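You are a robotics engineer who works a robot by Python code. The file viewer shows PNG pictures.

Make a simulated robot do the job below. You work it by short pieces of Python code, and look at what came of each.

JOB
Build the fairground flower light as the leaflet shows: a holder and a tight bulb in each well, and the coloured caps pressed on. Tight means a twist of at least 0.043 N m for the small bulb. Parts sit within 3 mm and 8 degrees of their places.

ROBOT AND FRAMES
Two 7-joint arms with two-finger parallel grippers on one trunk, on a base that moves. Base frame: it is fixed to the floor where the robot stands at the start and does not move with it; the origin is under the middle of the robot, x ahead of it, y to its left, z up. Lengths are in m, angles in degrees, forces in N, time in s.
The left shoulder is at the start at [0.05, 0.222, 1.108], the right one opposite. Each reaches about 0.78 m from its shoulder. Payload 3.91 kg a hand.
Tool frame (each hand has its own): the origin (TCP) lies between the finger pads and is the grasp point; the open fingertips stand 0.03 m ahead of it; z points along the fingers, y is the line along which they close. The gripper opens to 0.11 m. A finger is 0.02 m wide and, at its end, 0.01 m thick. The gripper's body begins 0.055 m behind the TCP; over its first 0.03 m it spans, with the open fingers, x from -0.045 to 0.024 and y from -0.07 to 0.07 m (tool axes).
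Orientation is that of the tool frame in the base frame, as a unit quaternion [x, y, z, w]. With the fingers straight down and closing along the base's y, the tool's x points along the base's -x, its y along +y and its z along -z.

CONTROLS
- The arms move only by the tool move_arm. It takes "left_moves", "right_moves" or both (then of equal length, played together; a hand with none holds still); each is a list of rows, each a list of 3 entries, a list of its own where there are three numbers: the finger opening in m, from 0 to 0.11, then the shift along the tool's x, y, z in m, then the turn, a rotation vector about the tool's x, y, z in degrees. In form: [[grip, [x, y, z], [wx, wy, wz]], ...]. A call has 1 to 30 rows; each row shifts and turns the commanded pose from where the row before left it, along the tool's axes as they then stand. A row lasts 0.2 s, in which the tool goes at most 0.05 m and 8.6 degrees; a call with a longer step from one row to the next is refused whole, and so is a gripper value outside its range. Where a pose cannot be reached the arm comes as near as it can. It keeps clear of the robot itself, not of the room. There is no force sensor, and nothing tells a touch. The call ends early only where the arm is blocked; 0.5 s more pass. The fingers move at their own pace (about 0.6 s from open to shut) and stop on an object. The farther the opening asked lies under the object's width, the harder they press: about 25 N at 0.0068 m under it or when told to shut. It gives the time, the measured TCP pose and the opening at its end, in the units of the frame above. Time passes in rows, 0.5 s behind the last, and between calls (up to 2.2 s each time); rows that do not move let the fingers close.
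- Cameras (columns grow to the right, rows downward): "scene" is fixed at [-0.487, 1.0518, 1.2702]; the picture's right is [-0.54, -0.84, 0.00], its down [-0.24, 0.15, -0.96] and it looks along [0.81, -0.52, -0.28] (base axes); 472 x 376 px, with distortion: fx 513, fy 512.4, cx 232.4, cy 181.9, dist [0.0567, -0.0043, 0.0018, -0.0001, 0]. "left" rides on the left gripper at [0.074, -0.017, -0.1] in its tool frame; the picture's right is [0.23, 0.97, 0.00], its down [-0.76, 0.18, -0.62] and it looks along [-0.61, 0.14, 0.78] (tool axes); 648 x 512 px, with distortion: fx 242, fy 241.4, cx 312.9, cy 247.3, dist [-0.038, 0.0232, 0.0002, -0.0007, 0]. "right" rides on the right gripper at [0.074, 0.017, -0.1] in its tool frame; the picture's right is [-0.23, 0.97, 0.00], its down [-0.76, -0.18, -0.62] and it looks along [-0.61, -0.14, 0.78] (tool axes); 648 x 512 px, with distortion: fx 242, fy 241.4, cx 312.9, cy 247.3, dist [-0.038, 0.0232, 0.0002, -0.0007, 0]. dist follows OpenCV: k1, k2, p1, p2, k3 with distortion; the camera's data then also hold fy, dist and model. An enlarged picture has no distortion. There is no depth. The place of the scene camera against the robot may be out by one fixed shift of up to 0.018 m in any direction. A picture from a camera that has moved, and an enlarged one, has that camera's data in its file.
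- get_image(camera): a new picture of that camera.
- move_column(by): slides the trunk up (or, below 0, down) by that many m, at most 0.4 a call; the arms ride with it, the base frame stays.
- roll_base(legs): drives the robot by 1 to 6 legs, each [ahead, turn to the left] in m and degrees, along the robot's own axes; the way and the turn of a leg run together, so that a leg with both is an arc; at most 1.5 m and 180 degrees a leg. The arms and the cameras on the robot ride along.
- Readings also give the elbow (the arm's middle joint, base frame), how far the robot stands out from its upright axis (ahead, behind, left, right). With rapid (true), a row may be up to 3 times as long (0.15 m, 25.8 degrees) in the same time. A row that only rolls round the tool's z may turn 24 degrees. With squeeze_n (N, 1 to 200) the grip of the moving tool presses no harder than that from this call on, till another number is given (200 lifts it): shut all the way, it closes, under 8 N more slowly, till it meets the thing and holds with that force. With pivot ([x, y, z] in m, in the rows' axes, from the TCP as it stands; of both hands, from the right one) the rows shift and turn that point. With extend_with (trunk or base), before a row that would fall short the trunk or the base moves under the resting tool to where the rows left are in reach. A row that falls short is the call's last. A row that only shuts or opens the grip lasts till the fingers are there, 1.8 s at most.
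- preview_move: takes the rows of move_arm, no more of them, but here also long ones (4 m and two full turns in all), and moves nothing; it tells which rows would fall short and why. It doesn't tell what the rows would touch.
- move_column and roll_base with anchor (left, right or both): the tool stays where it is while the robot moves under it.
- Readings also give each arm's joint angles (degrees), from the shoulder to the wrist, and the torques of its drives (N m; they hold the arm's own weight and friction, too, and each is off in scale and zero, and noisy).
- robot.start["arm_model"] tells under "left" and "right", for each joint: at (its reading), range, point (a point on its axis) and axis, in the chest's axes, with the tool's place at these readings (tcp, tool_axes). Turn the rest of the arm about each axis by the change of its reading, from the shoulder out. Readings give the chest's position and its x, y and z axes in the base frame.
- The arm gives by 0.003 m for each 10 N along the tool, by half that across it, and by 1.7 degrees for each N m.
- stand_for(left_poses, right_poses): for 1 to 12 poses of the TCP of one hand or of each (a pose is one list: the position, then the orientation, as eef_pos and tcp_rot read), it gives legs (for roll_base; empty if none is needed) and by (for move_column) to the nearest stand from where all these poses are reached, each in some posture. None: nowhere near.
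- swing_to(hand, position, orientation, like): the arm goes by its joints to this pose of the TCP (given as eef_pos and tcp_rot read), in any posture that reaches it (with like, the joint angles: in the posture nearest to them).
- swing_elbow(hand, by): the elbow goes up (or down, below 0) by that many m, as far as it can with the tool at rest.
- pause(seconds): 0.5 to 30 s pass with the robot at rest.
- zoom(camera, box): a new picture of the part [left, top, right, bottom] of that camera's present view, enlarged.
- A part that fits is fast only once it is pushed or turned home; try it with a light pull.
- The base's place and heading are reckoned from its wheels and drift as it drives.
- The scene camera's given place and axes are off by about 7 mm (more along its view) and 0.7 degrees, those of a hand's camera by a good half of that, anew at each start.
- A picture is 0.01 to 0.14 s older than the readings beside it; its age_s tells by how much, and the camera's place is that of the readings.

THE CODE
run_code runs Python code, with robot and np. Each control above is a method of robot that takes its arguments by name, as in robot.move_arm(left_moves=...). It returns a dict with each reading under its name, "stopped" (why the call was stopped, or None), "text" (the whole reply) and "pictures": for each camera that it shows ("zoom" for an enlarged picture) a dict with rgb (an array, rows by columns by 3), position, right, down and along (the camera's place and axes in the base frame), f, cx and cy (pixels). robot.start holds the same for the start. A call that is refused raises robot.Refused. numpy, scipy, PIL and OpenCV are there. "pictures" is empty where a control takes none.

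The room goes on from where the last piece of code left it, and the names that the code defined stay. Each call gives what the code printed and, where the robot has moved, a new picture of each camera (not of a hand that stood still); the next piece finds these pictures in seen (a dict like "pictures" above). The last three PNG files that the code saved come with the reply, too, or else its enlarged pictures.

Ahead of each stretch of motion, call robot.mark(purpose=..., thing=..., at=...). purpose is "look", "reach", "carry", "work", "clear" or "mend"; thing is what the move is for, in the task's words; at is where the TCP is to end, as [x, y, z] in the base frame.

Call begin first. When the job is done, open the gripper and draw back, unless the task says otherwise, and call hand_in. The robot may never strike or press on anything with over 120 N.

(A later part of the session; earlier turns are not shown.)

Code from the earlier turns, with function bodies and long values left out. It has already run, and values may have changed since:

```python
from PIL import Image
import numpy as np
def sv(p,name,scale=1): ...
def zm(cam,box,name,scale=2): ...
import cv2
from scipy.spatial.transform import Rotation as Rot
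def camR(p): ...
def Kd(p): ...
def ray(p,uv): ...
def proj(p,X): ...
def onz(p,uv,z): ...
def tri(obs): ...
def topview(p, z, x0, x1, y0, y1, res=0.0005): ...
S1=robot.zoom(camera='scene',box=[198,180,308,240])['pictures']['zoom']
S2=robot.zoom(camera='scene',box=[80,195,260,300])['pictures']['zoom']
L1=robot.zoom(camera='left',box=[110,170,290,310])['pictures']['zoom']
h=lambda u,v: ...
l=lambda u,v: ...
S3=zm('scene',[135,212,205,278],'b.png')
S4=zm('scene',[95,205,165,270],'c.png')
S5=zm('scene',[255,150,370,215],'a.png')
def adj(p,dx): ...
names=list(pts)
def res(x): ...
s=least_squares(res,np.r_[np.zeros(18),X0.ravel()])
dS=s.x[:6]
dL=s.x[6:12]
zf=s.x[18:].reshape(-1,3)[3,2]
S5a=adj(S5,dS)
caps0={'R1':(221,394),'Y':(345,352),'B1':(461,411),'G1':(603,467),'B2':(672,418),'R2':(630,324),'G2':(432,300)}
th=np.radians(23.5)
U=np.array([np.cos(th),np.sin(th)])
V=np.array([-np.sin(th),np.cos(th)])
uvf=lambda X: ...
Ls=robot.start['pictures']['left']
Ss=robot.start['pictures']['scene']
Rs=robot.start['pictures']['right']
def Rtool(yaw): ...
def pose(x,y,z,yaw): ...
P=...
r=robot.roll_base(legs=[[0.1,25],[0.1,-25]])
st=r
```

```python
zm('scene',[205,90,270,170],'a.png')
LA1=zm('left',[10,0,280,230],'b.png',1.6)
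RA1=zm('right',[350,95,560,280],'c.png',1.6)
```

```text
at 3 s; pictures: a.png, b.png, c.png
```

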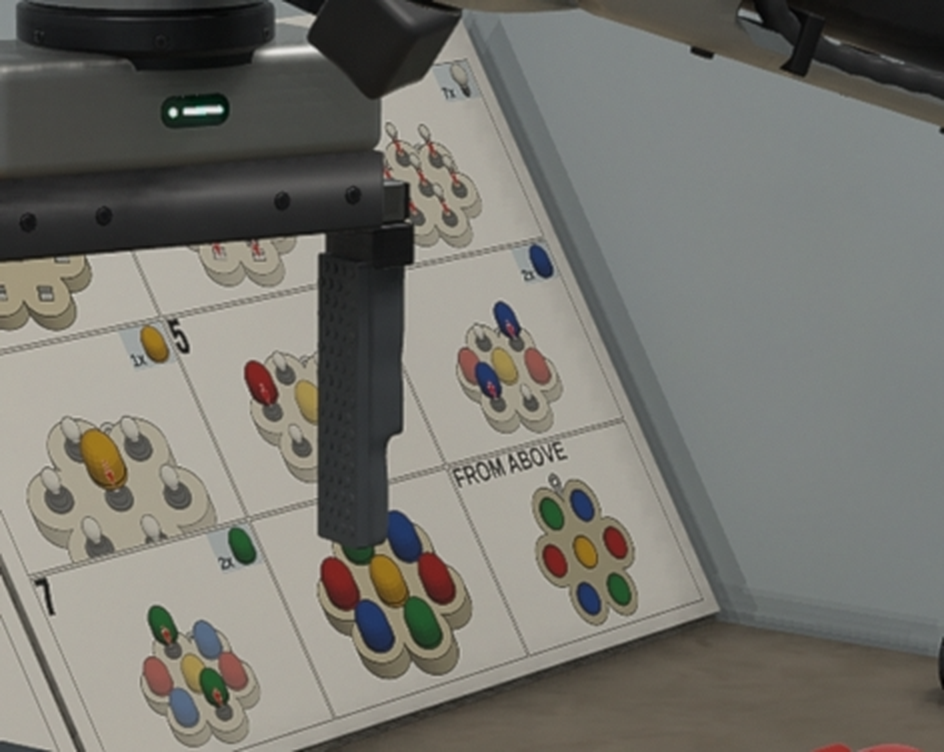

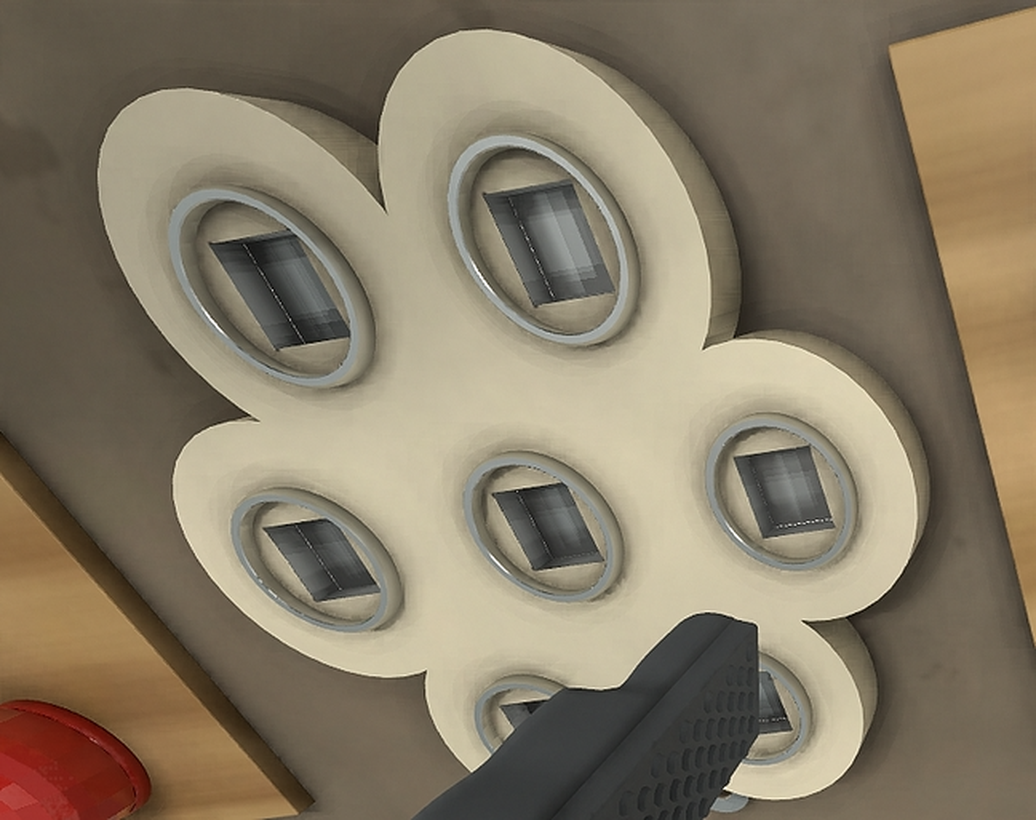

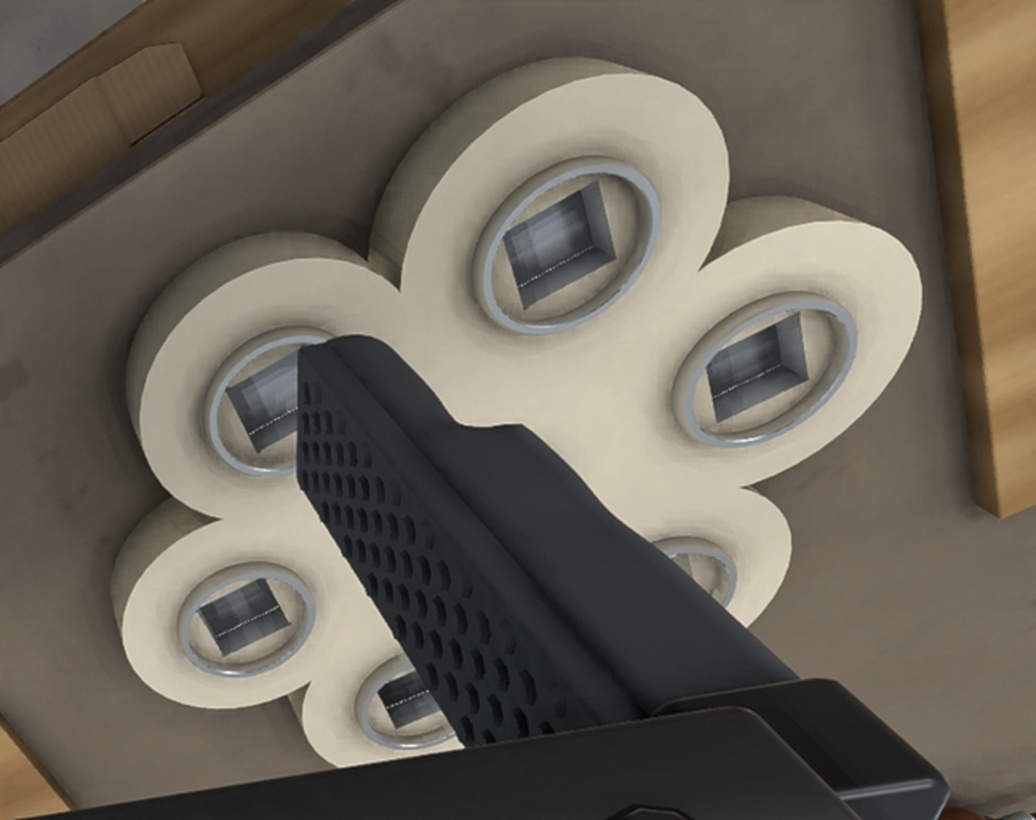

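```python
from scipy.ndimage import map_coordinates, gaussian_filter1d, gaussian_filter
def Z(cam,box):
    p=robot.zoom(camera=cam,box=[float(b) for b in box])['pictures']['zoom']; p=dict(p); p['cam']=cam; return p
def pin(p,X):
    Xc=(np.atleast_2d(X)-p['position'])@np.stack([p['right'],p['down'],p['along']],1)
    return np.stack([p['f']*Xc[:,0]/Xc[:,2]+p['cx'],p.get('fy',p['f'])*Xc[:,1]/Xc[:,2]+p['cy']],1)
def adjc(p,d,e=None):
    # d: mount error in the camera's own axes ; e: pose error in base axes
    q=dict(p); R=p.get('R0'); 
    if R is None: R=camR(p); p['R0']=R
    pos=np.array(p['position'])+R@d[:3]; R2=R@Rot.from_rotvec(d[3:]).as_matrix()
    if e is not None: pos=pos+e[:3]; R2=Rot.from_rotvec(e[3:]).as_matrix()@R2
    q['position']=pos; q['right'],q['down'],q['along']=R2[:,0],R2[:,1],R2[:,2]; q.pop('R0',None); return q
def chan(p,mode):
    key='ch_'+mode
    if key not in p:
        a=p['rgb'].astype(np.float32)
        g={'gray':lambda:a.mean(2),'r':lambda:a[...,0],'b':lambda:a[...,2],'g':lambda:a[...,1],'rb':lambda:a[...,0]-a[...,2],'gb':lambda:a[...,1]-a[...,2],'sat':lambda:a.max(2)-a.min(2)}[mode]()
        p[key]=gaussian_filter(g,0.7)
    return p[key]
def edges(img,uv,n,w,pol,thr=4):
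    t=np.arange(-w,w+.01,0.25); P=uv[:,None,:]+t[None,:,None]*n[:,None,:]
    tg=np.stack([-n[:,1],n[:,0]],1); prof=0
    for k in (-1,0,1):
        Q=P+k*tg[:,None,:]; prof=prof+map_coordinates(img,[Q[...,1],Q[...,0]],order=1,mode='nearest')/3
    g=gaussian_filter1d(prof,2,axis=1,order=1,mode='nearest')*4
    g=np.abs(g) if pol==0 else g*pol
    i=g.argmax(1); k=np.arange(len(uv)); ii=np.clip(i,1,len(t)-2)
    a,b,c=g[k,ii-1],g[k,ii],g[k,ii+1]; den=a-2*b+c; off=np.where(np.abs(den)>1e-6,0.5*(a-c)/np.where(den==0,1,den),0)
    d=t[ii]+np.clip(off,-1,1)*0.25
    H,W=img.shape
    ok=(b>thr)&(i>1)&(i<len(t)-2)&(uv[:,0]>w+2)&(uv[:,0]<W-w-3)&(uv[:,1]>w+2)&(uv[:,1]<H-w-3)
    return uv+d[:,None]*n,ok
def rz(a): a=np.radians(a); return np.array([[np.cos(a),-np.sin(a),0],[np.sin(a),np.cos(a),0],[0,0,1]])
WANG={'a':90,'g':30,'f':-30,'e':-90,'d':-150,'b':150}
def wellpos(F,w):
    c=np.array(F[:3],float)
    return c if w=='c' else c+rz(F[3]+WANG[w])@np.array([F[4],0,0])
def sqcurve(c,yaw,s,m=7):
    t=np.linspace(-.75,.75,m); P=[];N=[]
    for k in range(4):
        R=rz(yaw+90*k); P.append(c+(np.stack([np.ones(m),t,0*t],1)*s)@R.T); N.append(np.tile(R[:,0],(m,1)))
    return np.vstack(P),np.vstack(N)
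def circ(c,r,m=36,a0=0,a1=360):
    a=np.radians(np.linspace(a0,a1,m,endpoint=False)); N=np.stack([np.cos(a),np.sin(a),0*a],1); return c+r*N,N
def cylsil(c,r,z0,z1,cam,m=36):
    P,N=circ(np.array([c[0],c[1],0.]),r,m); near=((cam-P)[:,:2]*N[:,:2]).sum(1)>0
    P[:,2]=np.where(near,z0,z1); return P,N
def sphsil(c,r,cam,m=36):
    v=c-cam; D=np.linalg.norm(v); v=v/D
    up=np.array([0,0,1.])-v[2]*v; up/=np.linalg.norm(up); sd=np.cross(v,up)
    a=np.radians(np.linspace(-115,115,m)); N=np.cos(a)[:,None]*up+np.sin(a)[:,None]*sd
    return c-v*r*r/D+N*r*np.sqrt(1-r*r/D/D),N,np.cross(v,N)
def imgn(p,P,N,T=None):
    if T is None: T=np.cross([0,0,1.],N)
    uv=pin(p,P); t=pin(p,P+1e-4*T)-uv; n=np.stack([t[:,1],-t[:,0]],1); n/=np.linalg.norm(n,axis=1)[:,None]
    n*=np.sign(((pin(p,P+1e-4*N)-uv)*n).sum(1))[:,None]; return uv,n
def draw(p,sets,name=None,scale=1):
    im=np.ascontiguousarray(cv2.resize(p['rgb'],None,fx=scale,fy=scale,interpolation=cv2.INTER_CUBIC))
    for pts_,col in sets:
        for u,v in pts_:
            if abs(u)<5000 and abs(v)<5000: cv2.circle(im,(int(round(((u+.5)*scale-.5)*8)),int(round(((v+.5)*scale-.5)*8))),8,col,-1,cv2.LINE_AA,3)
    if name: Image.fromarray(im).save(name)
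    return im
# first guess from clicked corners
cl={'b':[(483,194),(572,182),(614,293),(535,308)],'a':[(735,456),(810,446),(836,527),(763,539)],'e':[(262,527),(327,519),(375,592),(314,601)],'d':[(209,243),(296,230),None,(278,351)]}
cr={'b':[(502,234),(598,180),(616,259),(524,310)],'a':[(706,366),(800,311),(808,378),(716,423)],'e':[(198,609),(265,578),(290,624),(222,656)],'d':[(225,387),None,None,(257,453)]}
for w in cl:
    Xs=[]
    for a,b in zip(cl[w],cr[w]):
        if a and b: X,e=tri([(LA1,l(*a)),(RA1,l(*b))]); Xs.append(X); print(w,X,round(e[0],4))
LA2=Z('left',[240,0,570,225]); sv(LA2,'a.png',1.6)
```

```text
b [0.5228 0.256  0.7916] 0.0003
b [0.5137 0.2814 0.7908] 0.0005
b [0.5386 0.2905 0.7914] 0.0008
b [0.5487 0.2658 0.7912] 0.0006
a [0.5791 0.3251 0.7917] 0.0006
a [0.5688 0.3502 0.7902] 0.0009
a [0.5938 0.3599 0.7896] 0.0011
a [0.604  0.3343 0.7903] 0.0012
e [0.6398 0.1616 0.7944] 0.0014
e [0.6307 0.1859 0.7953] 0.0016
e [0.6548 0.1951 0.7951] 0.0021
e [0.6655 0.17   0.7933] 0.0016
d [0.5536 0.1744 0.7924] 0.001
d [0.5798 0.1843 0.7922] 0.0008
at 3 s; pictures: a.png
```

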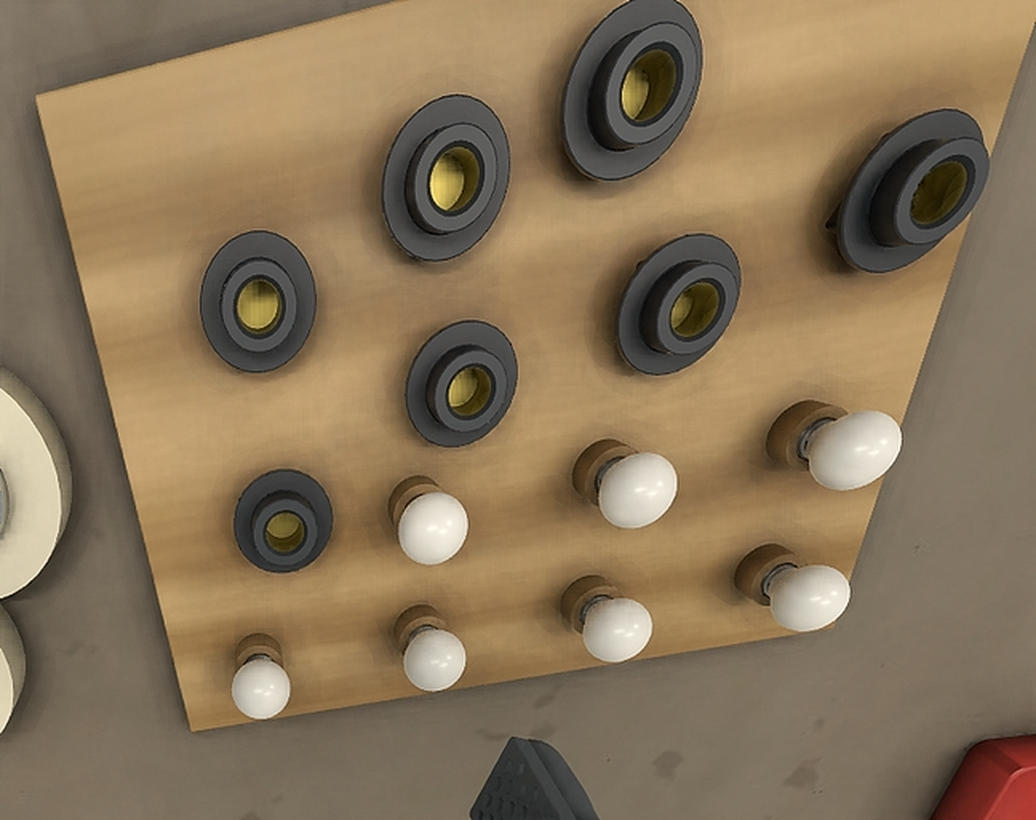

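```python
PAR={};PRI={};OBS=[]
def par(n,v,sd,mean=None):
    v=np.atleast_1d(np.array(v,float)); PAR[n]=v.copy(); PRI[n]=(v.copy() if mean is None else np.array(mean,float),np.broadcast_to(np.array(sd,float),v.shape).copy())
class Tr(dict):
    def __init__(s,d): s.d=d; s.used=set()
    def __getitem__(s,k): s.used.add(k); return s.d[k]
def view(p,Q=None):
    Q=PAR if Q is None else Q
    return adjc(p,Q['d_'+p['cam']],Q[p['pk']] if p.get('pk') else None)
def curve(fn,Q,q):
    o=fn(Q,q['position']); return o if len(o)==3 else (o[0],o[1],None)
def measure(o,w):
    q=view(o['p']); P,N,T=curve(o['fn'],PAR,q); uv,n=imgn(q,P,N,T)
    m,ok=edges(chan(o['p'],o['ch']),uv,n,w,o['pol'],o['thr'])
    if o.get('sel') is not None: ok&=o['sel'](P,N,q,uv)
    o['m'],o['n'],o['ok']=m,n,ok
def ores(o,Q):
    q=view(o['p'],Q); P=o['fn'](Q,q['position'])[0]
    return ((pin(q,P)-o['m'])*o['n']).sum(1)[o['ok']]/o['sig']
def addobs(p,fn,pol,ch='gray',sel=None,sig=0.7,thr=4,w=6,tag=''):
    o=dict(p=p,fn=fn,pol=pol,ch=ch,sel=sel,sig=sig,thr=thr,tag=tag); measure(o,w)
    if o['ok'].sum()>=3: OBS.append(o); return o
def addpt(p,fn,uv,sig=1.5,tag='pt'):
    o=dict(p=p,fn=lambda Q,c:(np.tile(fn(Q),(2,1)),),m=np.array([uv,uv],float),n=np.eye(2),ok=np.array([True,True]),sig=sig,tag=tag,fixed=True); OBS.append(o); return o
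def solve(obs=None,free=None,it=4):
    obs=OBS if obs is None else obs
    dep=[]
    for o in obs:
        t=Tr(PAR); ores(o,t); dep.append([k for k in t.used if free is None or k in free])
    keys=sorted({k for d in dep for k in d}); ix={};n=0
    for k in keys: ix[k]=np.arange(n,n+len(PAR[k])); n+=len(PAR[k])
    for _ in range(it):
        A=np.zeros((n,n)); b=np.zeros(n)
        for k in keys:
            m,sd=PRI[k]; A[ix[k],ix[k]]+=1/sd**2; b[ix[k]]-=(PAR[k]-m)/sd**2
        for o,d in zip(obs,dep):
            if not o['ok'].any() or not d: continue
            r=ores(o,PAR); J=[]
            for k in d:
                for i in range(len(PAR[k])):
                    PAR[k][i]+=1e-6; J.append((ores(o,PAR)-r)/1e-6); PAR[k][i]-=1e-6
            J=np.array(J).T; wt=1/(1+(r/1.5)**2)**(1 if not o.get('fixed') else .5); ii=np.concatenate([ix[k] for k in d])
            A[np.ix_(ii,ii)]+=J.T@(J*wt[:,None]); b[ii]-=J.T@(r*wt)
        dx=np.linalg.solve(A,b)
        for k in keys: PAR[k]+=dx[ix[k]]
    sd=np.sqrt(np.diag(np.linalg.inv(A))); return {k:sd[ix[k]] for k in keys}
def remeasure(w,obs=None):
    for o in (OBS if obs is None else obs):
        if not o.get('fixed'): measure(o,w)
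def overlay(p,name=None,scale=1,obs=None):
    sets=[]
    for o in (OBS if obs is None else obs):
        if o['p'] is p:
            q=view(p); P=o['fn'](PAR,q['position'])[0]; sets+=[(o['m'][o['ok']],(255,0,0)),(pin(q,P),(0,255,0))]
    return draw(p,sets,name,scale)
def newpose(k,sp=0.0005,sr=0.0015): par(k,np.zeros(6),[sp]*3+[sr]*3); return k
for c in ('left','right'): par('d_'+c,np.zeros(6),[0.0028]*3+[0.0045]*3)
Rs_=camR(Ss); par('d_scene',np.r_[Rs_.T@(dS[:3]+[-0.007,-0.003,0]),Rs_.T@dS[3:]],[0.015]*3+[0.008]*3,mean=np.zeros(6))
par('F',[0.6172,0.2604,0.791,20,0.09],[.05,.05,.05,10,.01]); par('sw',0.0135,.002); par('rp',0.048,.004)
par('ring',[0.025,0.022,0.007],.003)
# holder: tray z, foot half side, collar z0, collar z1, collar r, neck r, top z, bore r  (z from the foot's sole)
par('zt',0.772,.02); par('hd',[0.013,0.012,0.0155,0.0207,0.0131,0.029,0.0075],.003); par('rb',0.013,.002)
LA1['cam']='left';RA1['cam']='right';LA1['pk']=LA2['pk']=newpose('pLA');RA1['pk']=newpose('pRA')
for P_ in (S1,S2,S3,S4,S5): P_['cam']='scene'
fsq=lambda w:(lambda Q,c:sqcurve(wellpos(Q['F'],w),Q['F'][3],Q['sw'][0]))
fpet=lambda w:(lambda Q,c:circ(wellpos(Q['F'],w),Q['rp'][0],24,Q['F'][3]+WANG[w]-75,Q['F'][3]+WANG[w]+80))
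def corner(w,i,j): return lambda Q:wellpos(Q['F'],w)+rz(Q['F'][3])@np.array([i,j,0])*Q['sw'][0]
sg=[(-1,-1),(-1,1),(1,1),(1,-1)]
for w in cl:
    for s_,a,b in zip(sg,cl[w],cr[w]):
        if a: addpt(LA1,corner(w,*s_),l(*a))
        if b: addpt(RA1,corner(w,*s_),l(*b))
Hc_={'Ha':(259,305),'Hb':(285,532),'Hc':(941,192),'Hd':(650,85),'He':(455,179),'Hf':(469,390),'Hg':(696,310)}
Bc_={'Ba':(261,690),'Bb':(433,527),'Bc':(434,659),'Bd':(617,629),'Be':(855,450),'Bf':(638,489),'Bg':(810,597)}
Hs={'Ha':(S1,(154,536)),'Hb':(S3,(716,117)),'Hc':(S3,(270,535)),'Hd':(S3,(766,416)),'He':(S3,(894,310)),'Hf':(S3,(642,255)),'Hg':(S3,(443,388))}
Bs={'Ba':(S3,(549,10)),'Bb':(S3,(526,158)),'Bc':(S3,(323,104)),'Bd':(S4,(530,298)),'Be':(S4,(464,484)),'Bf':(S3,(282,270)),'Bg':(S4,(250,419))}
htop=lambda n:(lambda Q:np.r_[Q[n][:2],Q['zt'][0]+Q['hd'][5]])
for n in Hc_:
    par(n,np.r_[onz(LA2,l(*Hc_[n]),0.8)[:2],20],[.05,.05,40]); addpt(LA2,htop(n),l(*Hc_[n]),3); addpt(Hs[n][0],htop(n),h(*Hs[n][1]),2)
for n in Bc_:
    par(n,onz(LA2,l(*Bc_[n]),0.808),.05); addpt(LA2,(lambda n:lambda Q:Q[n])(n),l(*Bc_[n]),2); addpt(Bs[n][0],(lambda n:lambda Q:Q[n])(n),h(*Bs[n][1]),1.5)
for n,uv in dict(c=(461,319),a=(301,392),b=(587,403),d=(735,330),e=(606,254),f=(349,245),g=(192,308)).items():
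    addpt(S1,(lambda n:lambda Q:wellpos(Q['F'],n)+[0,0,Q['ring'][2]])(n),h(*uv),2)
import time; t0=time.time(); sd=solve(it=6); print(time.time()-t0)
for k in sd: print(k,PAR[k],sd[k])
overlay(LA1,'a.png',1.4);
```

```text
0.897320032119751
Ba [0.633  0.4867 0.8073] [0.0034 0.0029 0.0039]
Bb [0.5498 0.5338 0.8084] [0.0028 0.0031 0.0038]
Bc [0.6013 0.5566 0.8086] [0.0031 0.0032 0.0038]
Bd [0.5702 0.6262 0.8086] [0.0029 0.0037 0.0038]
Be [0.4881 0.6732 0.809 ] [0.0026 0.004  0.0037]
Bf [0.5187 0.6035 0.8089] [0.0027 0.0035 0.0038]
Bg [0.5392 0.696  0.8089] [0.0029 0.0042 0.0038]
F [ 0.6184  0.2617  0.79   20.9838  0.0882] [0.0029 0.0022 0.0037 0.2028 0.0008]
Ha [ 0.4977  0.4502 20.    ] [ 0.0026  0.0028 40.    ]
Hb [ 0.5668  0.4795 20.    ] [ 0.003   0.0029 40.    ]
Hc [ 0.4195  0.651  20.    ] [ 0.0026  0.0039 40.    ]
Hd [ 0.4196  0.5481 20.    ] [ 0.0025  0.0032 40.    ]
He [ 0.4523  0.501  20.    ] [ 0.0025  0.003  40.    ]
Hf [ 0.5044  0.5302 20.    ] [ 0.0027  0.0031 40.    ]
Hg [ 0.4643  0.5946 20.    ] [ 0.0026  0.0035 40.    ]
d_left [-0.0001  0.0001  0.0018  0.0031  0.005   0.0014] [0.0023 0.0022 0.0022 0.0039 0.0034 0.0033]
d_right [-0.0001  0.0005 -0.002   0.0003 -0.0009  0.0026] [0.0025 0.0022 0.0022 0.0038 0.0036 0.0034]
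d_scene [ 0.0116  0.0158  0.004   0.0015  0.0012 -0.005 ] [0.006  0.0063 0.011  0.0042 0.0042 0.0047]
hd [0.013  0.012  0.0155 0.0207 0.0131 0.029  0.0075] [0.003 0.003 0.003 0.003 0.003 0.003 0.003]
pLA [ 0.      0.     -0.      0.0004  0.0005  0.0002] [0.0005 0.0005 0.0005 0.0015 0.0015 0.0015]
pRA [-0.      0.      0.0001  0.0001  0.     -0.0003] [0.0005 0.0005 0.0005 0.0015 0.0015 0.0015]
ring [0.025  0.022  0.0072] [0.003  0.003  0.0024]
sw [0.0135] [0.0002]
zt [0.7723] [0.0047]
at 3 s; pictures: a.png
```

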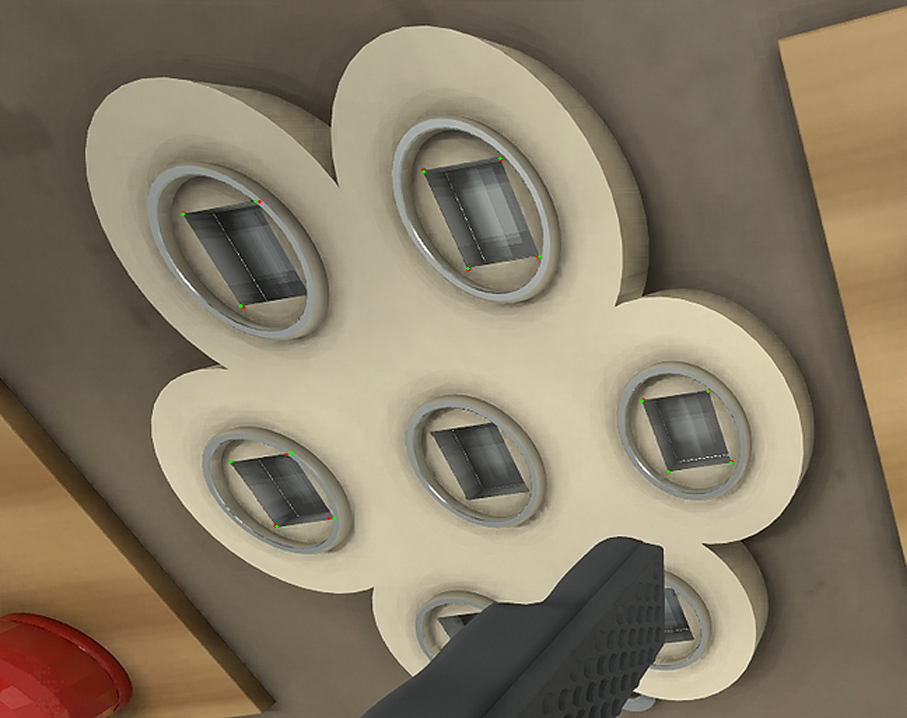

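```python
def toolpose(r,hand): return np.array(r[hand+'_eef_pos']),Rot.from_quat(r[hand+'_tcp_rot']).as_matrix()
for hand,P_,r_ in [('left',Ls,robot.start),('left',LA1,st),('right',Rs,robot.start),('right',RA1,st)]:
    t,R=toolpose(r_,hand); print(hand,R.T@(P_['position']-t),(R.T@camR(P_)).T.ravel())
def raybox(o,D,lo,hi):
    with np.errstate(divide='ignore',invalid='ignore'):
        a=(np.array(lo)-o)/D; b=(np.array(hi)-o)/D
    t0=np.minimum(a,b).max(1); t1=np.maximum(a,b).min(1); return (t0<t1)&(t0<1)&(t1>0)
def handfree(p,P,m=0.002):
    if p['cam']=='scene': return np.ones(len(P),bool)
    t,R=p['tool']; w=p['width']/2; o=(p['position']-t)@R; D=(P-t)@R-o
    hit=raybox(o,D,[-.05,-.1,-.09],[.024+m,.1,-.055+m])
    for s_ in (1,-1):
        y=sorted([s_*(w-m),s_*(w+.012+m)]); hit|=raybox(o,D,[-.01-m,y[0],-.06],[.01+m,y[1],.03+m])
        y=sorted([s_*(w-m),s_*(w+.02+m)]); hit|=raybox(o,D,[-.011-m,y[0],-.06],[.011+m,y[1],.005])
    return ~hit
def tagp(p,r,pk):
    if p['cam']!='scene': p['tool']=toolpose(r,p['cam']); p['width']=r[p['cam']+'_width']; p['pk']=pk
    return p
tagp(LA1,st,'pLA');tagp(LA2,st,'pLA');tagp(RA1,st,'pRA')
def ringfree(P,cam,w):
    c=wellpos(PAR['F'],w); zt_=c[2]+PAR['ring'][2]; X=P+(cam-P)*((zt_-P[:,2])/(cam[2]-P[:,2]))[:,None]
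    return np.linalg.norm((X-c)[:,:2],axis=1)<PAR['ring'][1]-0.001
def addflower(p,wells='abcdefg',w=5,petals=True,sig=0.7):
    for k in wells:
        addobs(p,fsq(k),+1,sel=(lambda k:lambda P,N,q,uv:handfree(p,P)&ringfree(P,q['position'],k))(k),w=w,tag='sq'+k,sig=sig)
    if petals:
        for k in WANG: addobs(p,fpet(k),-1,sel=lambda P,N,q,uv:handfree(p,P),w=w,tag='pet'+k,sig=sig*1.5)
def fcollar(n): return lambda Q,c:cylsil(Q[n],Q['hd'][3],Q['zt'][0]+Q['hd'][1],Q['zt'][0]+Q['hd'][2],c)
def fbulb(n): return lambda Q,c:sphsil(Q[n],Q['rb'][0],c)
def fbore(n): return lambda Q,c:circ(np.r_[Q[n][:2],Q['zt'][0]+Q['hb'][1]],Q['hb'][0],24)
par('rp',0.047,.004); par('hb',[0.0073,0.027],.003)
addflower(LA1,w=7); addflower(RA1,w=7)
for n in Hc_: addobs(LA2,fcollar(n),+1,ch='r',w=5,tag='col'+n,sel=lambda P,N,q,uv:handfree(LA2,P))
for n in Bc_:
    addobs(LA2,fbulb(n),-1,ch='b',w=4,tag='bulb'+n)
    for P_ in (S3,S4): addobs(P_,fbulb(n),-1,ch='b',w=4,tag='bulb'+n)
sd=solve(); remeasure(3); sd=solve(); remeasure(2.5); sd=solve()
for k in ['F','sw','rp','rb','zt','hd','d_left','d_right','d_scene']: print(k,PAR[k],sd[k])
a=np.hstack([overlay(LA1),overlay(LA2)]); Image.fromarray(a).save('a.png')
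S6=Z('scene',[165,212,235,268]); sv(S6,'b.png',2)
```

```text
left [ 0.0743 -0.0154 -0.1008] [ 0.2282  0.9736  0.0009 -0.7599  0.1787 -0.625  -0.6087  0.142   0.7806]
left [ 0.0719 -0.0153 -0.1002] [ 0.2274  0.9738 -0.0006 -0.761   0.1773 -0.624  -0.6076  0.1423  0.7814]
right [ 0.0714  0.0166 -0.1014] [-0.2285  0.9735  0.0007 -0.7616 -0.1783 -0.6231 -0.6065 -0.1429  0.7822]
right [ 0.0726  0.0161 -0.1005] [-0.2269  0.9739  0.0011 -0.7617 -0.1767 -0.6234 -0.6069 -0.1423  0.7819]
F [ 0.6176  0.2614  0.7909 21.1354  0.0881] [0.0026 0.0021 0.0034 0.1696 0.0007]
sw [0.0135] [0.0001]
rp [0.0459] [0.0004]
rb [0.013] [0.0001]
zt [0.7718] [0.0039]
hd [0.013  0.0129 0.0153 0.0206 0.0131 0.0284 0.0075] [0.003  0.0018 0.0018 0.0002 0.003  0.0018 0.003 ]
d_left [-0.0001  0.0001  0.0023  0.0059  0.0033 -0.0001] [0.0023 0.0021 0.002  0.0018 0.0023 0.0026]
d_right [-0.0002  0.0006 -0.0027  0.0004 -0.0011  0.0022] [0.0025 0.0021 0.002  0.002  0.0023 0.0026]
d_scene [ 0.0125  0.0194  0.0047  0.0036  0.001  -0.0043] [0.0046 0.0048 0.0103 0.0031 0.0032 0.0031]
at 3 s; pictures: a.png, b.png
```

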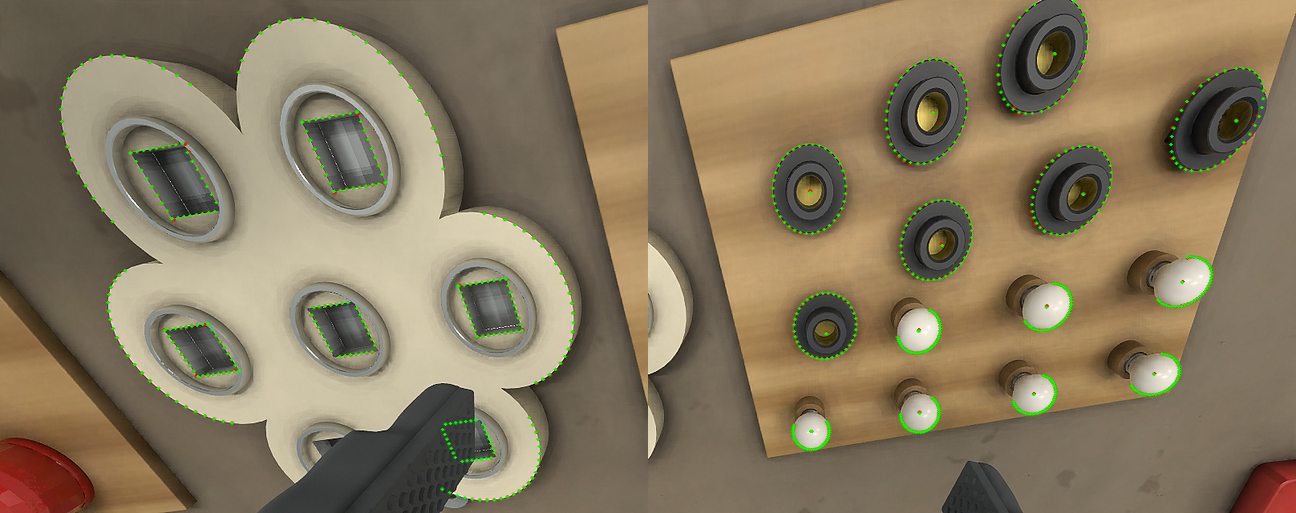

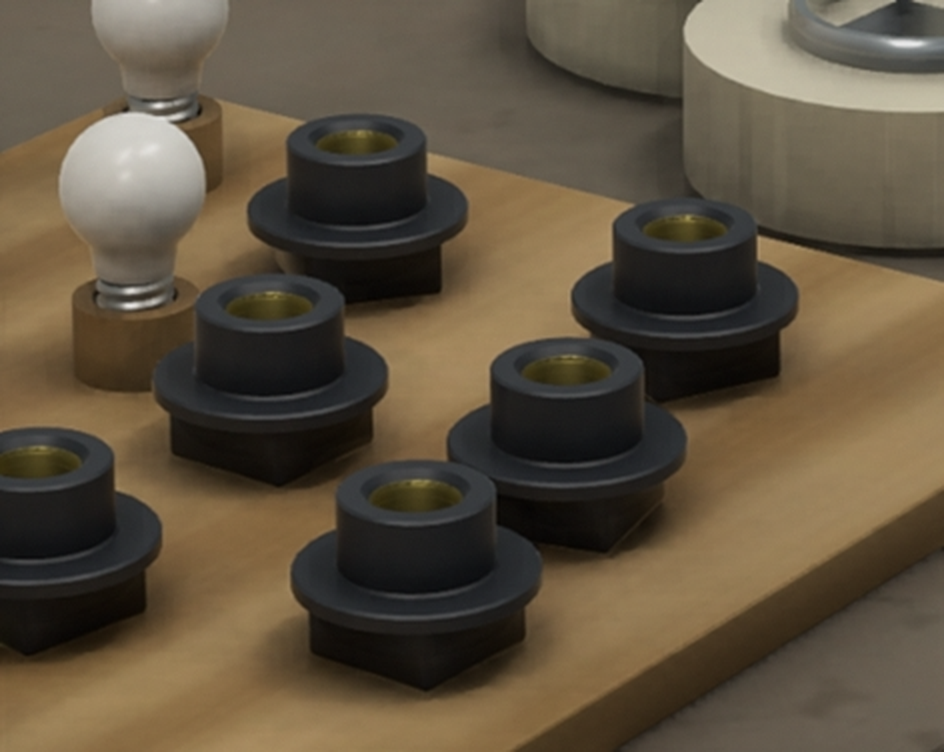

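```python
feet={'Hc':[(S3,(232,711)),(S3,(363,688))],'Hg':[(S3,(357,524)),(S3,(438,553)),(S3,(537,515))],
'Hd':[(S3,(677,553)),(S3,(775,583)),(S3,(858,541)),(S6,(310,653)),(S6,(426,689)),(S6,(524,641))],
'Hf':[(S3,(559,388)),(S3,(649,411)),(S3,(728,372)),(S6,(171,453)),(S6,(277,485)),(S6,(372,439))],
'Hb':[(S6,(441,291)),(S3,(788,247))],'Ha':[(S6,(779,373)),(S6,(660,402))],'He':[(S6,(607,551)),(S6,(663,503))]}
# collar and neck outlines in the scene pictures
def sidesel(lim): 
    return lambda P,N,q,uv: np.abs(N@q['right'])>lim
def fneck(n):
    def f(Q,c):
        ctr=np.r_[Q[n][:2],0]; v=ctr-np.r_[c[:2],0]; v/=np.linalg.norm(v); s_=np.cross(v,[0,0,1.]); zs=Q['zt'][0]+np.linspace(0.021,0.026,5)
        P=np.array([ctr+sg_*s_*Q['hd'][4]+[0,0,z] for sg_ in (1,-1) for z in zs]); N=np.array([sg_*s_ for sg_ in (1,-1) for z in zs]); return P,N,np.tile([0,0,1.],(10,1))
    return f
def ftopfar(n):
    def f(Q,c):
        a=np.degrees(np.arctan2(Q[n][1]-c[1],Q[n][0]-c[0])); return circ(np.r_[Q[n][:2],Q['zt'][0]+Q['hd'][5]],Q['hd'][4]-0.0006,12,a-55,a+65)
    return f
def fcolside(n):
    def f(Q,c):
        P,N=cylsil(Q[n],Q['hd'][3],Q['zt'][0]+Q['hd'][1],Q['zt'][0]+Q['hd'][2],c,72); return P,N
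    return f
def colsel(P,N,q,uv):
    v=(q['position']-P)[:,:2]; v/=np.linalg.norm(v,axis=1)[:,None]; d=(v*N[:,:2]).sum(1); return (d<0.35)&(d>-0.7)
for n in Hc_:
    for P_ in (S3,S6):
        addobs(P_,fneck(n),+1,ch='r',w=4,tag='neck'+n,thr=6); addobs(P_,ftopfar(n),+1,ch='r',w=5,tag='top'+n,thr=6); addobs(P_,fcolside(n),+1,ch='r',w=5,sel=colsel,tag='col'+n,thr=6)
solve(); remeasure(3); solve()
def fcorner(n,k): return lambda Q:np.r_[Q[n][:2],Q['zt'][0]]+rz(Q[n][2]+45+90*k)@np.array([Q['hd'][0]*2**.5,0,0])
for n in feet:
    angs=[]
    for P_,uv in feet[n]:
        X=onz(view(P_),h(*uv),PAR['zt'][0]); d=X[:2]-PAR[n][:2]; angs.append(np.degrees(np.arctan2(d[1],d[0]))-45)
    y=np.degrees(np.angle(np.exp(4j*np.radians(np.array(angs)-21)).mean()))/4+21; PAR[n][2]=y
    for (P_,uv),a in zip(feet[n],angs): addpt(P_,fcorner(n,int(round((a-y)/90))),h(*uv),1.0,tag='foot'+n)
sd=solve(it=6); remeasure(2.5); sd=solve()
for k in list(Hc_)+['F','zt','hd','d_left','d_scene']: print(k,PAR[k],sd[k])
a=np.hstack([overlay(S3,scale=1.5),overlay(S6,scale=1.5)]); Image.fromarray(a).save('a.png')
```

```text
Ha [ 0.4983  0.4495 -0.0684] [0.0021 0.0024 1.1237]
Hb [  0.5673   0.4789 -12.1923] [0.0024 0.0026 1.6918]
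Hc [ 0.4192  0.6505 -5.4089] [0.0023 0.0035 1.1389]
Hd [ 0.4194  0.5476 21.3548] [0.0021 0.0029 0.7345]
He [ 0.4523  0.5005 36.894 ] [0.0021 0.0026 1.1556]
Hf [ 0.5045  0.5298 21.5485] [0.0022 0.0028 0.8304]
Hg [ 0.4641  0.5941 15.1626] [0.0022 0.0032 1.2163]
F [ 0.6179  0.2614  0.7905 21.1224  0.0882] [0.0026 0.0021 0.0033 0.1685 0.0007]
zt [0.7734] [0.0035]
hd [0.0124 0.0115 0.0138 0.0204 0.0128 0.0275 0.0075] [0.0001 0.0002 0.0002 0.0002 0.0001 0.0003 0.003 ]
d_left [-0.      0.      0.0023  0.005   0.0033  0.0001] [0.0023 0.0021 0.002  0.0018 0.0023 0.0025]
d_scene [ 0.0121  0.0177  0.0032  0.0031  0.0011 -0.0075] [0.0042 0.0027 0.0101 0.0005 0.0029 0.001 ]
at 3 s; pictures: a.png
```

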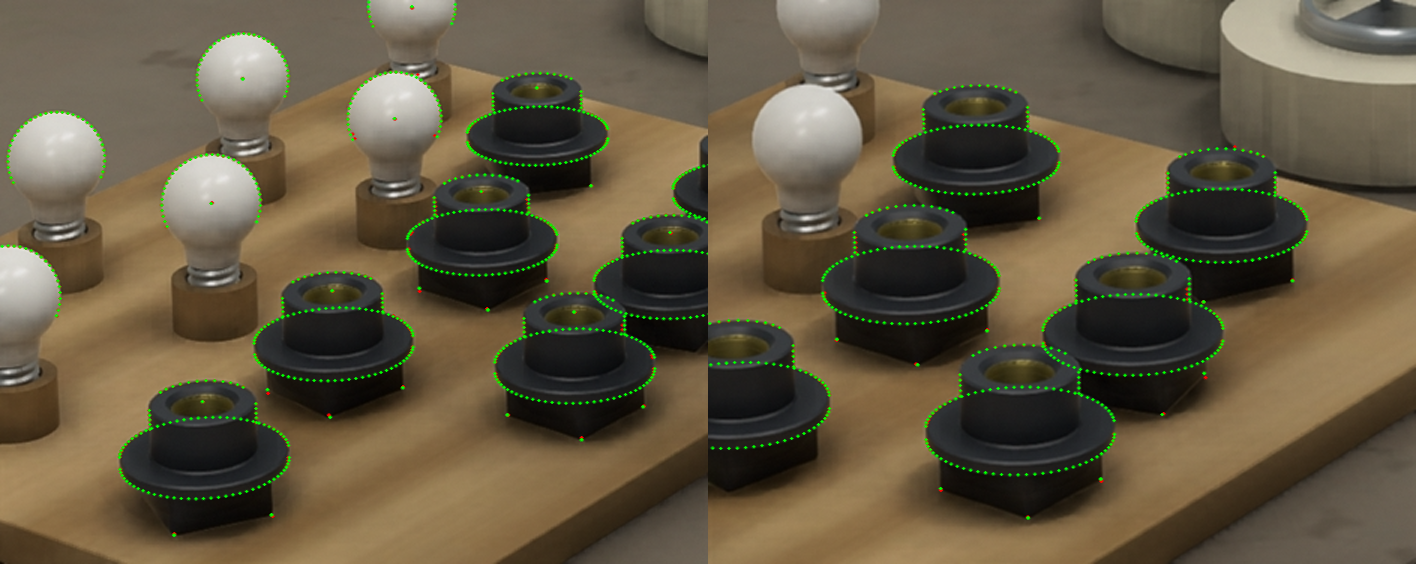

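```python
FA=tagp(Z('left',[130,160,250,275]),st,'pLA'); FB=tagp(Z('left',[365,205,475,300]),st,'pLA')
Mnom={}
def mount(hand):
    sg_=1 if hand=='left' else -1
    return np.array([0.074,-0.017*sg_,-0.1]),np.array([[0.228*sg_,0.9737,0],[-0.7607,0.178*sg_,-0.624],[-0.6077,0.1423*sg_,0.7813]]).T
def intool(p,hand):
    q=dict(p); t,R=mount(hand); q['position']=t; q['right'],q['down'],q['along']=R[:,0],R[:,1],R[:,2]; q.pop('R0',None); q['pk']=None; return q
ims=[]
for P_ in (FA,FB):
    q=intool(P_,'left'); w=0.0549
    P=np.array([[x,s_*w,z] for s_ in(1,-1) for x in (-.01,.01) for z in np.linspace(-.03,.03,13)]+[[x,s_*w,.03] for s_ in(1,-1) for x in np.linspace(-.01,.01,5)])
    ims.append(draw(P_,[(pin(q,P),(0,255,0))],scale=1.1))
Image.fromarray(np.hstack(ims)).save('a.png')
SF=Z('scene',[165,105,240,165]); t,R=toolpose(st,'left')
draw(SF,[(pin(view(SF),t+P@R.T),(0,255,0))],'b.png',2);
```

```text
at 3 s; pictures: a.png, b.png
```

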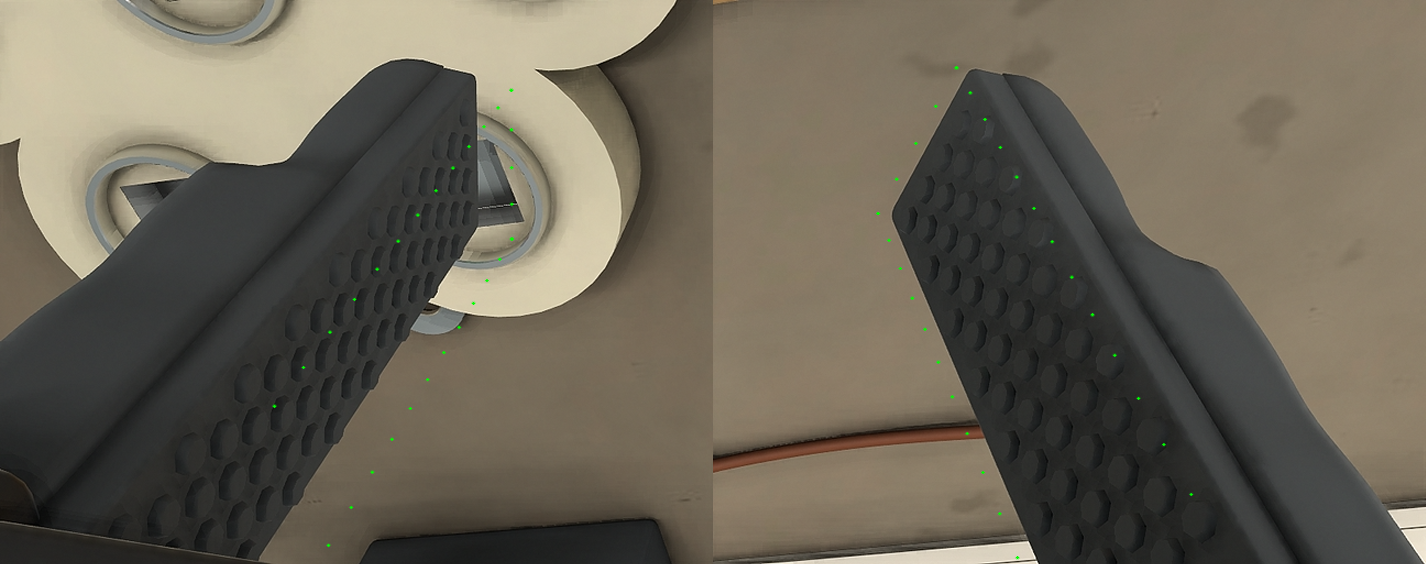

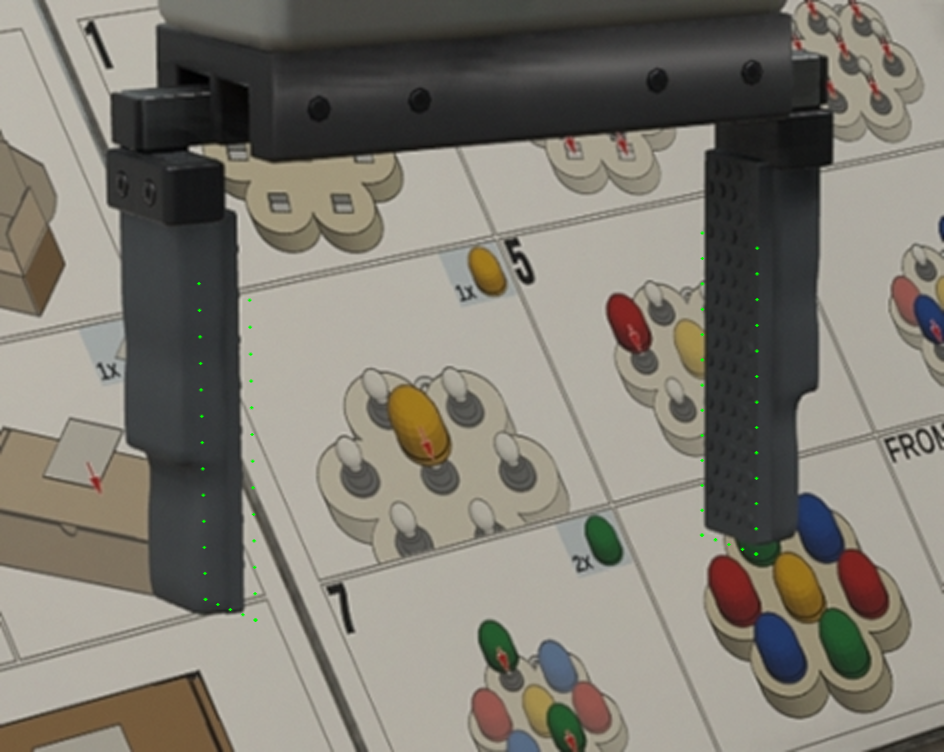

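```python
par('fg',[0.01,0.002,0.03],[0.0004,0.002,0.0007])
def ffing(s_,w):
    def f(Q,c):
        fx,fy,fz=Q['fg']; y=s_*(w/2+fy)
        P=[[x,y,fz] for x in np.linspace(-.007,.007,8)]+[[-fx,y,z] for z in np.linspace(-.005,.027,12)]+[[fx,y+s_*d,fz] for d in (.001,.0015,.002)]
        N=[[0,-s_*.7,.7]]*8+[[-.7,-s_*.7,0]]*12+[[.7,0,.7]]*3; T=[[1,0,0]]*8+[[0,0,1]]*12+[[0,1,0]]*3
        return np.array(P),np.array(N,float),np.array(T,float)
    return f
def addfing(p,sides=(1,-1),w=5,sel=None):
    q=intool(p,p['cam']); q['rgb']=p['rgb']; out=[]
    for s_ in sides: out.append(addobs(q,ffing(s_,p['width']),+1,w=w,tag='fing',thr=6,sig=1.0,sel=sel))
    return q
qa=addfing(FA,(-1,),w=14); qb=addfing(FB,(1,),w=14)
FC=tagp(Z('right',[140,200,260,305]),st,'pRA'); FD=tagp(Z('right',[385,160,505,265]),st,'pRA')
qc=addfing(FC,(-1,),w=16); qd=addfing(FD,(1,),w=16)
fo=[o for o in OBS if o['tag']=='fing']
solve(); remeasure(8,fo); solve(); remeasure(3,fo); sd=solve()
for k in ['F','zt','fg','hd','sw','rb','d_left','d_right','d_scene','pLA','pRA']: print(k,PAR[k],sd[k])
a=np.vstack([np.hstack([overlay(qa),overlay(qb)]),np.hstack([overlay(qc),overlay(qd)])]); Image.fromarray(a).resize((972,770),Image.LANCZOS).save('a.png')
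```

```text
F [ 0.6192  0.262   0.7917 21.1142  0.0882] [0.0012 0.0004 0.002  0.0728 0.0002]
zt [0.7743] [0.0026]
fg [0.01   0.0021 0.0301] [0.0001 0.0007 0.0007]
hd [0.0124 0.0115 0.0139 0.0204 0.0128 0.0275 0.0075] [0.0001 0.0001 0.0001 0.0001 0.0001 0.0002 0.003 ]
sw [0.0136] [0.]
rb [0.013] [0.0001]
d_left [ 0.0006  0.0013  0.0023  0.0062  0.0038 -0.0026] [0.0002 0.0005 0.0017 0.0016 0.0014 0.0006]
d_right [ 0.0004  0.0026 -0.0027 -0.0004 -0.0012  0.0076] [0.0003 0.0005 0.0017 0.0018 0.0017 0.0009]
d_scene [ 0.0113  0.0167  0.0034  0.0031  0.0008 -0.0075] [0.0018 0.0019 0.0062 0.0005 0.0013 0.0007]
pLA [ 0.0005 -0.0001  0.0002  0.0011 -0.0005 -0.002 ] [0.0004 0.0005 0.0004 0.0012 0.0013 0.0012]
pRA [-0.0005  0.0001 -0.0002 -0.0022  0.0013  0.0033] [0.0004 0.0005 0.0004 0.0012 0.0013 0.0012]
at 3 s; pictures: a.png
```

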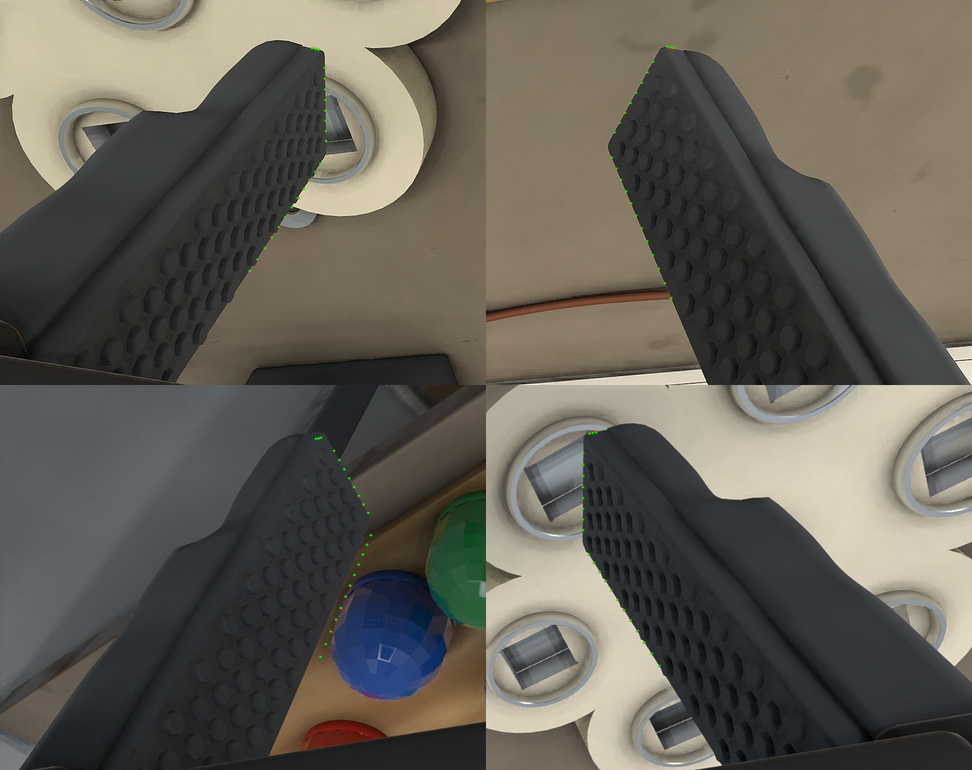

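```python
OBS[:]=[o for o in OBS if o['p'] is not qc]
par('d_right',PAR['d_right'],[0.0028]*3+[0.0045]*3,mean=np.zeros(6)); solve()
RT=lambda yaw:Rtool(yaw).as_matrix()
def yawof(R): return np.degrees(np.arctan2(-R[0,1],R[1,1]))
CMD={'left':dict(p=np.array([0.5555,0.4503,1.0118]),yaw=0.3,g=0.11,tilt=np.zeros(3)),'right':dict(p=np.array([0.4646,0.084,1.0177]),yaw=0.3,g=0.11,tilt=np.zeros(3))}
def cR(c): return Rot.from_rotvec(c['tilt']).as_matrix()@RT(c['yaw'])
def rounded(pts,rr):
    pts=[np.array(p,float) for p in pts]; out=[pts[0]]
    for i in range(1,len(pts)-1):
        a,b,c=pts[i-1:i+2]; la,lc=np.linalg.norm(a-b),np.linalg.norm(c-b)
        ra=min(rr,la*(1 if i==1 else .5)*.98); rc=min(rr,lc*(1 if i==len(pts)-2 else .5)*.98)
        p0=b+(a-b)/la*ra; p2=b+(c-b)/lc*rc
        for t in np.linspace(0,1,15): out.append((1-t)**2*p0+2*t*(1-t)*b+t*t*p2)
    out.append(pts[-1]); return np.array(out)
def plan(c0,pts,yaw=None,g=None,v=0.04,rr=0.03,span=(0,1),gspan=(0,.6),n=None,acc=0.014,tilt=None,wmax=8.0):
    D=rounded([c0['p']]+list(pts),rr); S=np.r_[0,np.cumsum(np.linalg.norm(np.diff(D,axis=0),axis=1))]; L=S[-1]
    yaw=c0['yaw'] if yaw is None else yaw; g=c0['g'] if g is None else g; tilt=c0['tilt'] if tilt is None else np.array(tilt,float)
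    N=n or 1
    while True:
        k=np.arange(N); w=np.minimum(np.minimum(k+.6,N-k-.5)*acc,v)
        u=np.cumsum(w)/w.sum(); f=np.clip((u-span[0])/(span[1]-span[0]),0,1)
        if n or (w.sum()>=L and np.abs(np.diff(np.r_[0,f])*(yaw-c0['yaw'])).max()<=wmax): break
        N+=1
    gf=np.clip((u-gspan[0])/(gspan[1]-gspan[0]),0,1); out=[]; gl=c0['g']
    for ui,fi,gi in zip(u,f,gf):
        gg=g if gi>0 else c0['g']
        out.append(dict(p=np.array([np.interp(ui*L,S,D[:,j]) for j in range(3)]) if L>0 else D[-1].copy(),yaw=c0['yaw']+fi*(yaw-c0['yaw']),g=gg,tilt=c0['tilt']+ui*(tilt-c0['tilt'])))
    return out
def hold(c,g=None,n=1):
    d=dict(c); 
    if g is not None: d['g']=g
    return [dict(d) for _ in range(n)]
def lin(c,p=None,dz=0,n=1,yaw=None,g=None):
    p=(c['p'] if p is None else np.array(p,float))+[0,0,dz]; yaw=c['yaw'] if yaw is None else yaw
    return [dict(p=c['p']+(p-c['p'])*(i+1)/n,yaw=c['yaw']+(yaw-c['yaw'])*(i+1)/n,g=c['g'] if g is None else g,tilt=c['tilt']) for i in range(n)]
def torows(c,seq):
    rows=[]
    for d in seq:
        R=cR(c); rows.append([float(d['g']),[float(x) for x in R.T@(d['p']-c['p'])],[float(x) if abs(x)>1e-7 else 0.0 for x in Rot.from_matrix(R.T@cR(d)).as_rotvec(degrees=True)]]); c=d
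    return rows
LOG=[]
def run(left=None,right=None,quiet=False,**kw):
    global st
    a={}
    if left: a['left_moves']=torows(CMD['left'],left)
    if right: a['right_moves']=torows(CMD['right'],right)
    st=robot.move_arm(**a,**kw)
    for hand,seq in (('left',left),('right',right)):
        if seq:
            CMD[hand]=dict(seq[-1]); t,R=toolpose(st,hand); LOG.append((hand,dict(CMD[hand]),{k:v for k,v in st.items() if k!='pictures'}))
            if not quiet: print(hand,'t',st['time_s'],'rows',len(seq),'cmd',CMD[hand]['p'],round(CMD[hand]['yaw'],1),'err mm',np.round((t-CMD[hand]['p'])*1e3,1),'rot',np.round(Rot.from_matrix(R@cR(CMD[hand]).T).as_rotvec(degrees=True),2),'w',st[hand+'_width'],'\n   q',st[hand+'_joint angles'],'tq',st[hand+'_joint torques'],'chest',st['chest position'])
    if st['stopped']: print('STOPPED',st['stopped'],st['text'])
    return st
tgt=np.r_[PAR['Ha'][:2],0.850]
Lq=plan(CMD['left'],[tgt+[0,0,0.05],tgt],yaw=PAR['Ha'][2],g=0.04,v=0.035)
Rq=plan(CMD['right'],[[0.50,-0.07,1.005]],yaw=25,n=len(Lq),v=0.035)
print(robot.preview_move(left_moves=torows(CMD['left'],Lq),right_moves=torows(CMD['right'],Rq))['text'])
robot.mark(purpose='reach',thing='holder',at=list(map(float,tgt)))
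run(Lq,Rq);
```

```text
every row is in reach
left t 5.5 rows 8 cmd [0.4992 0.4501 0.85  ] 0.1 err mm [ 0.4  0.1 -0.7] rot [0.   0.   0.22] w 0.04 
   q [-17.5, 73.1, 13.7, 119.9, 73.8, -94.1, 24.8] tq [4.59, 8.82, 6.09, 0.71, -0.06, 0.01, 0.02] chest [0.1886, 0.0441, 1.1079]
right t 5.5 rows 8 cmd [ 0.5   -0.07   1.005] 25.0 err mm [0.  0.1 0.1] rot [0.11 0.02 0.07] w 0.1098 
   q [93.9, 39.4, -74.5, 127.6, -76.4, 102.1, -114.7] tq [11.02, -0.49, 4.91, -1.92, 0.06, 0.09, 0.04] chest [0.1886, 0.0441, 1.1079]
at 6 s; pictures: scene, right, left
```

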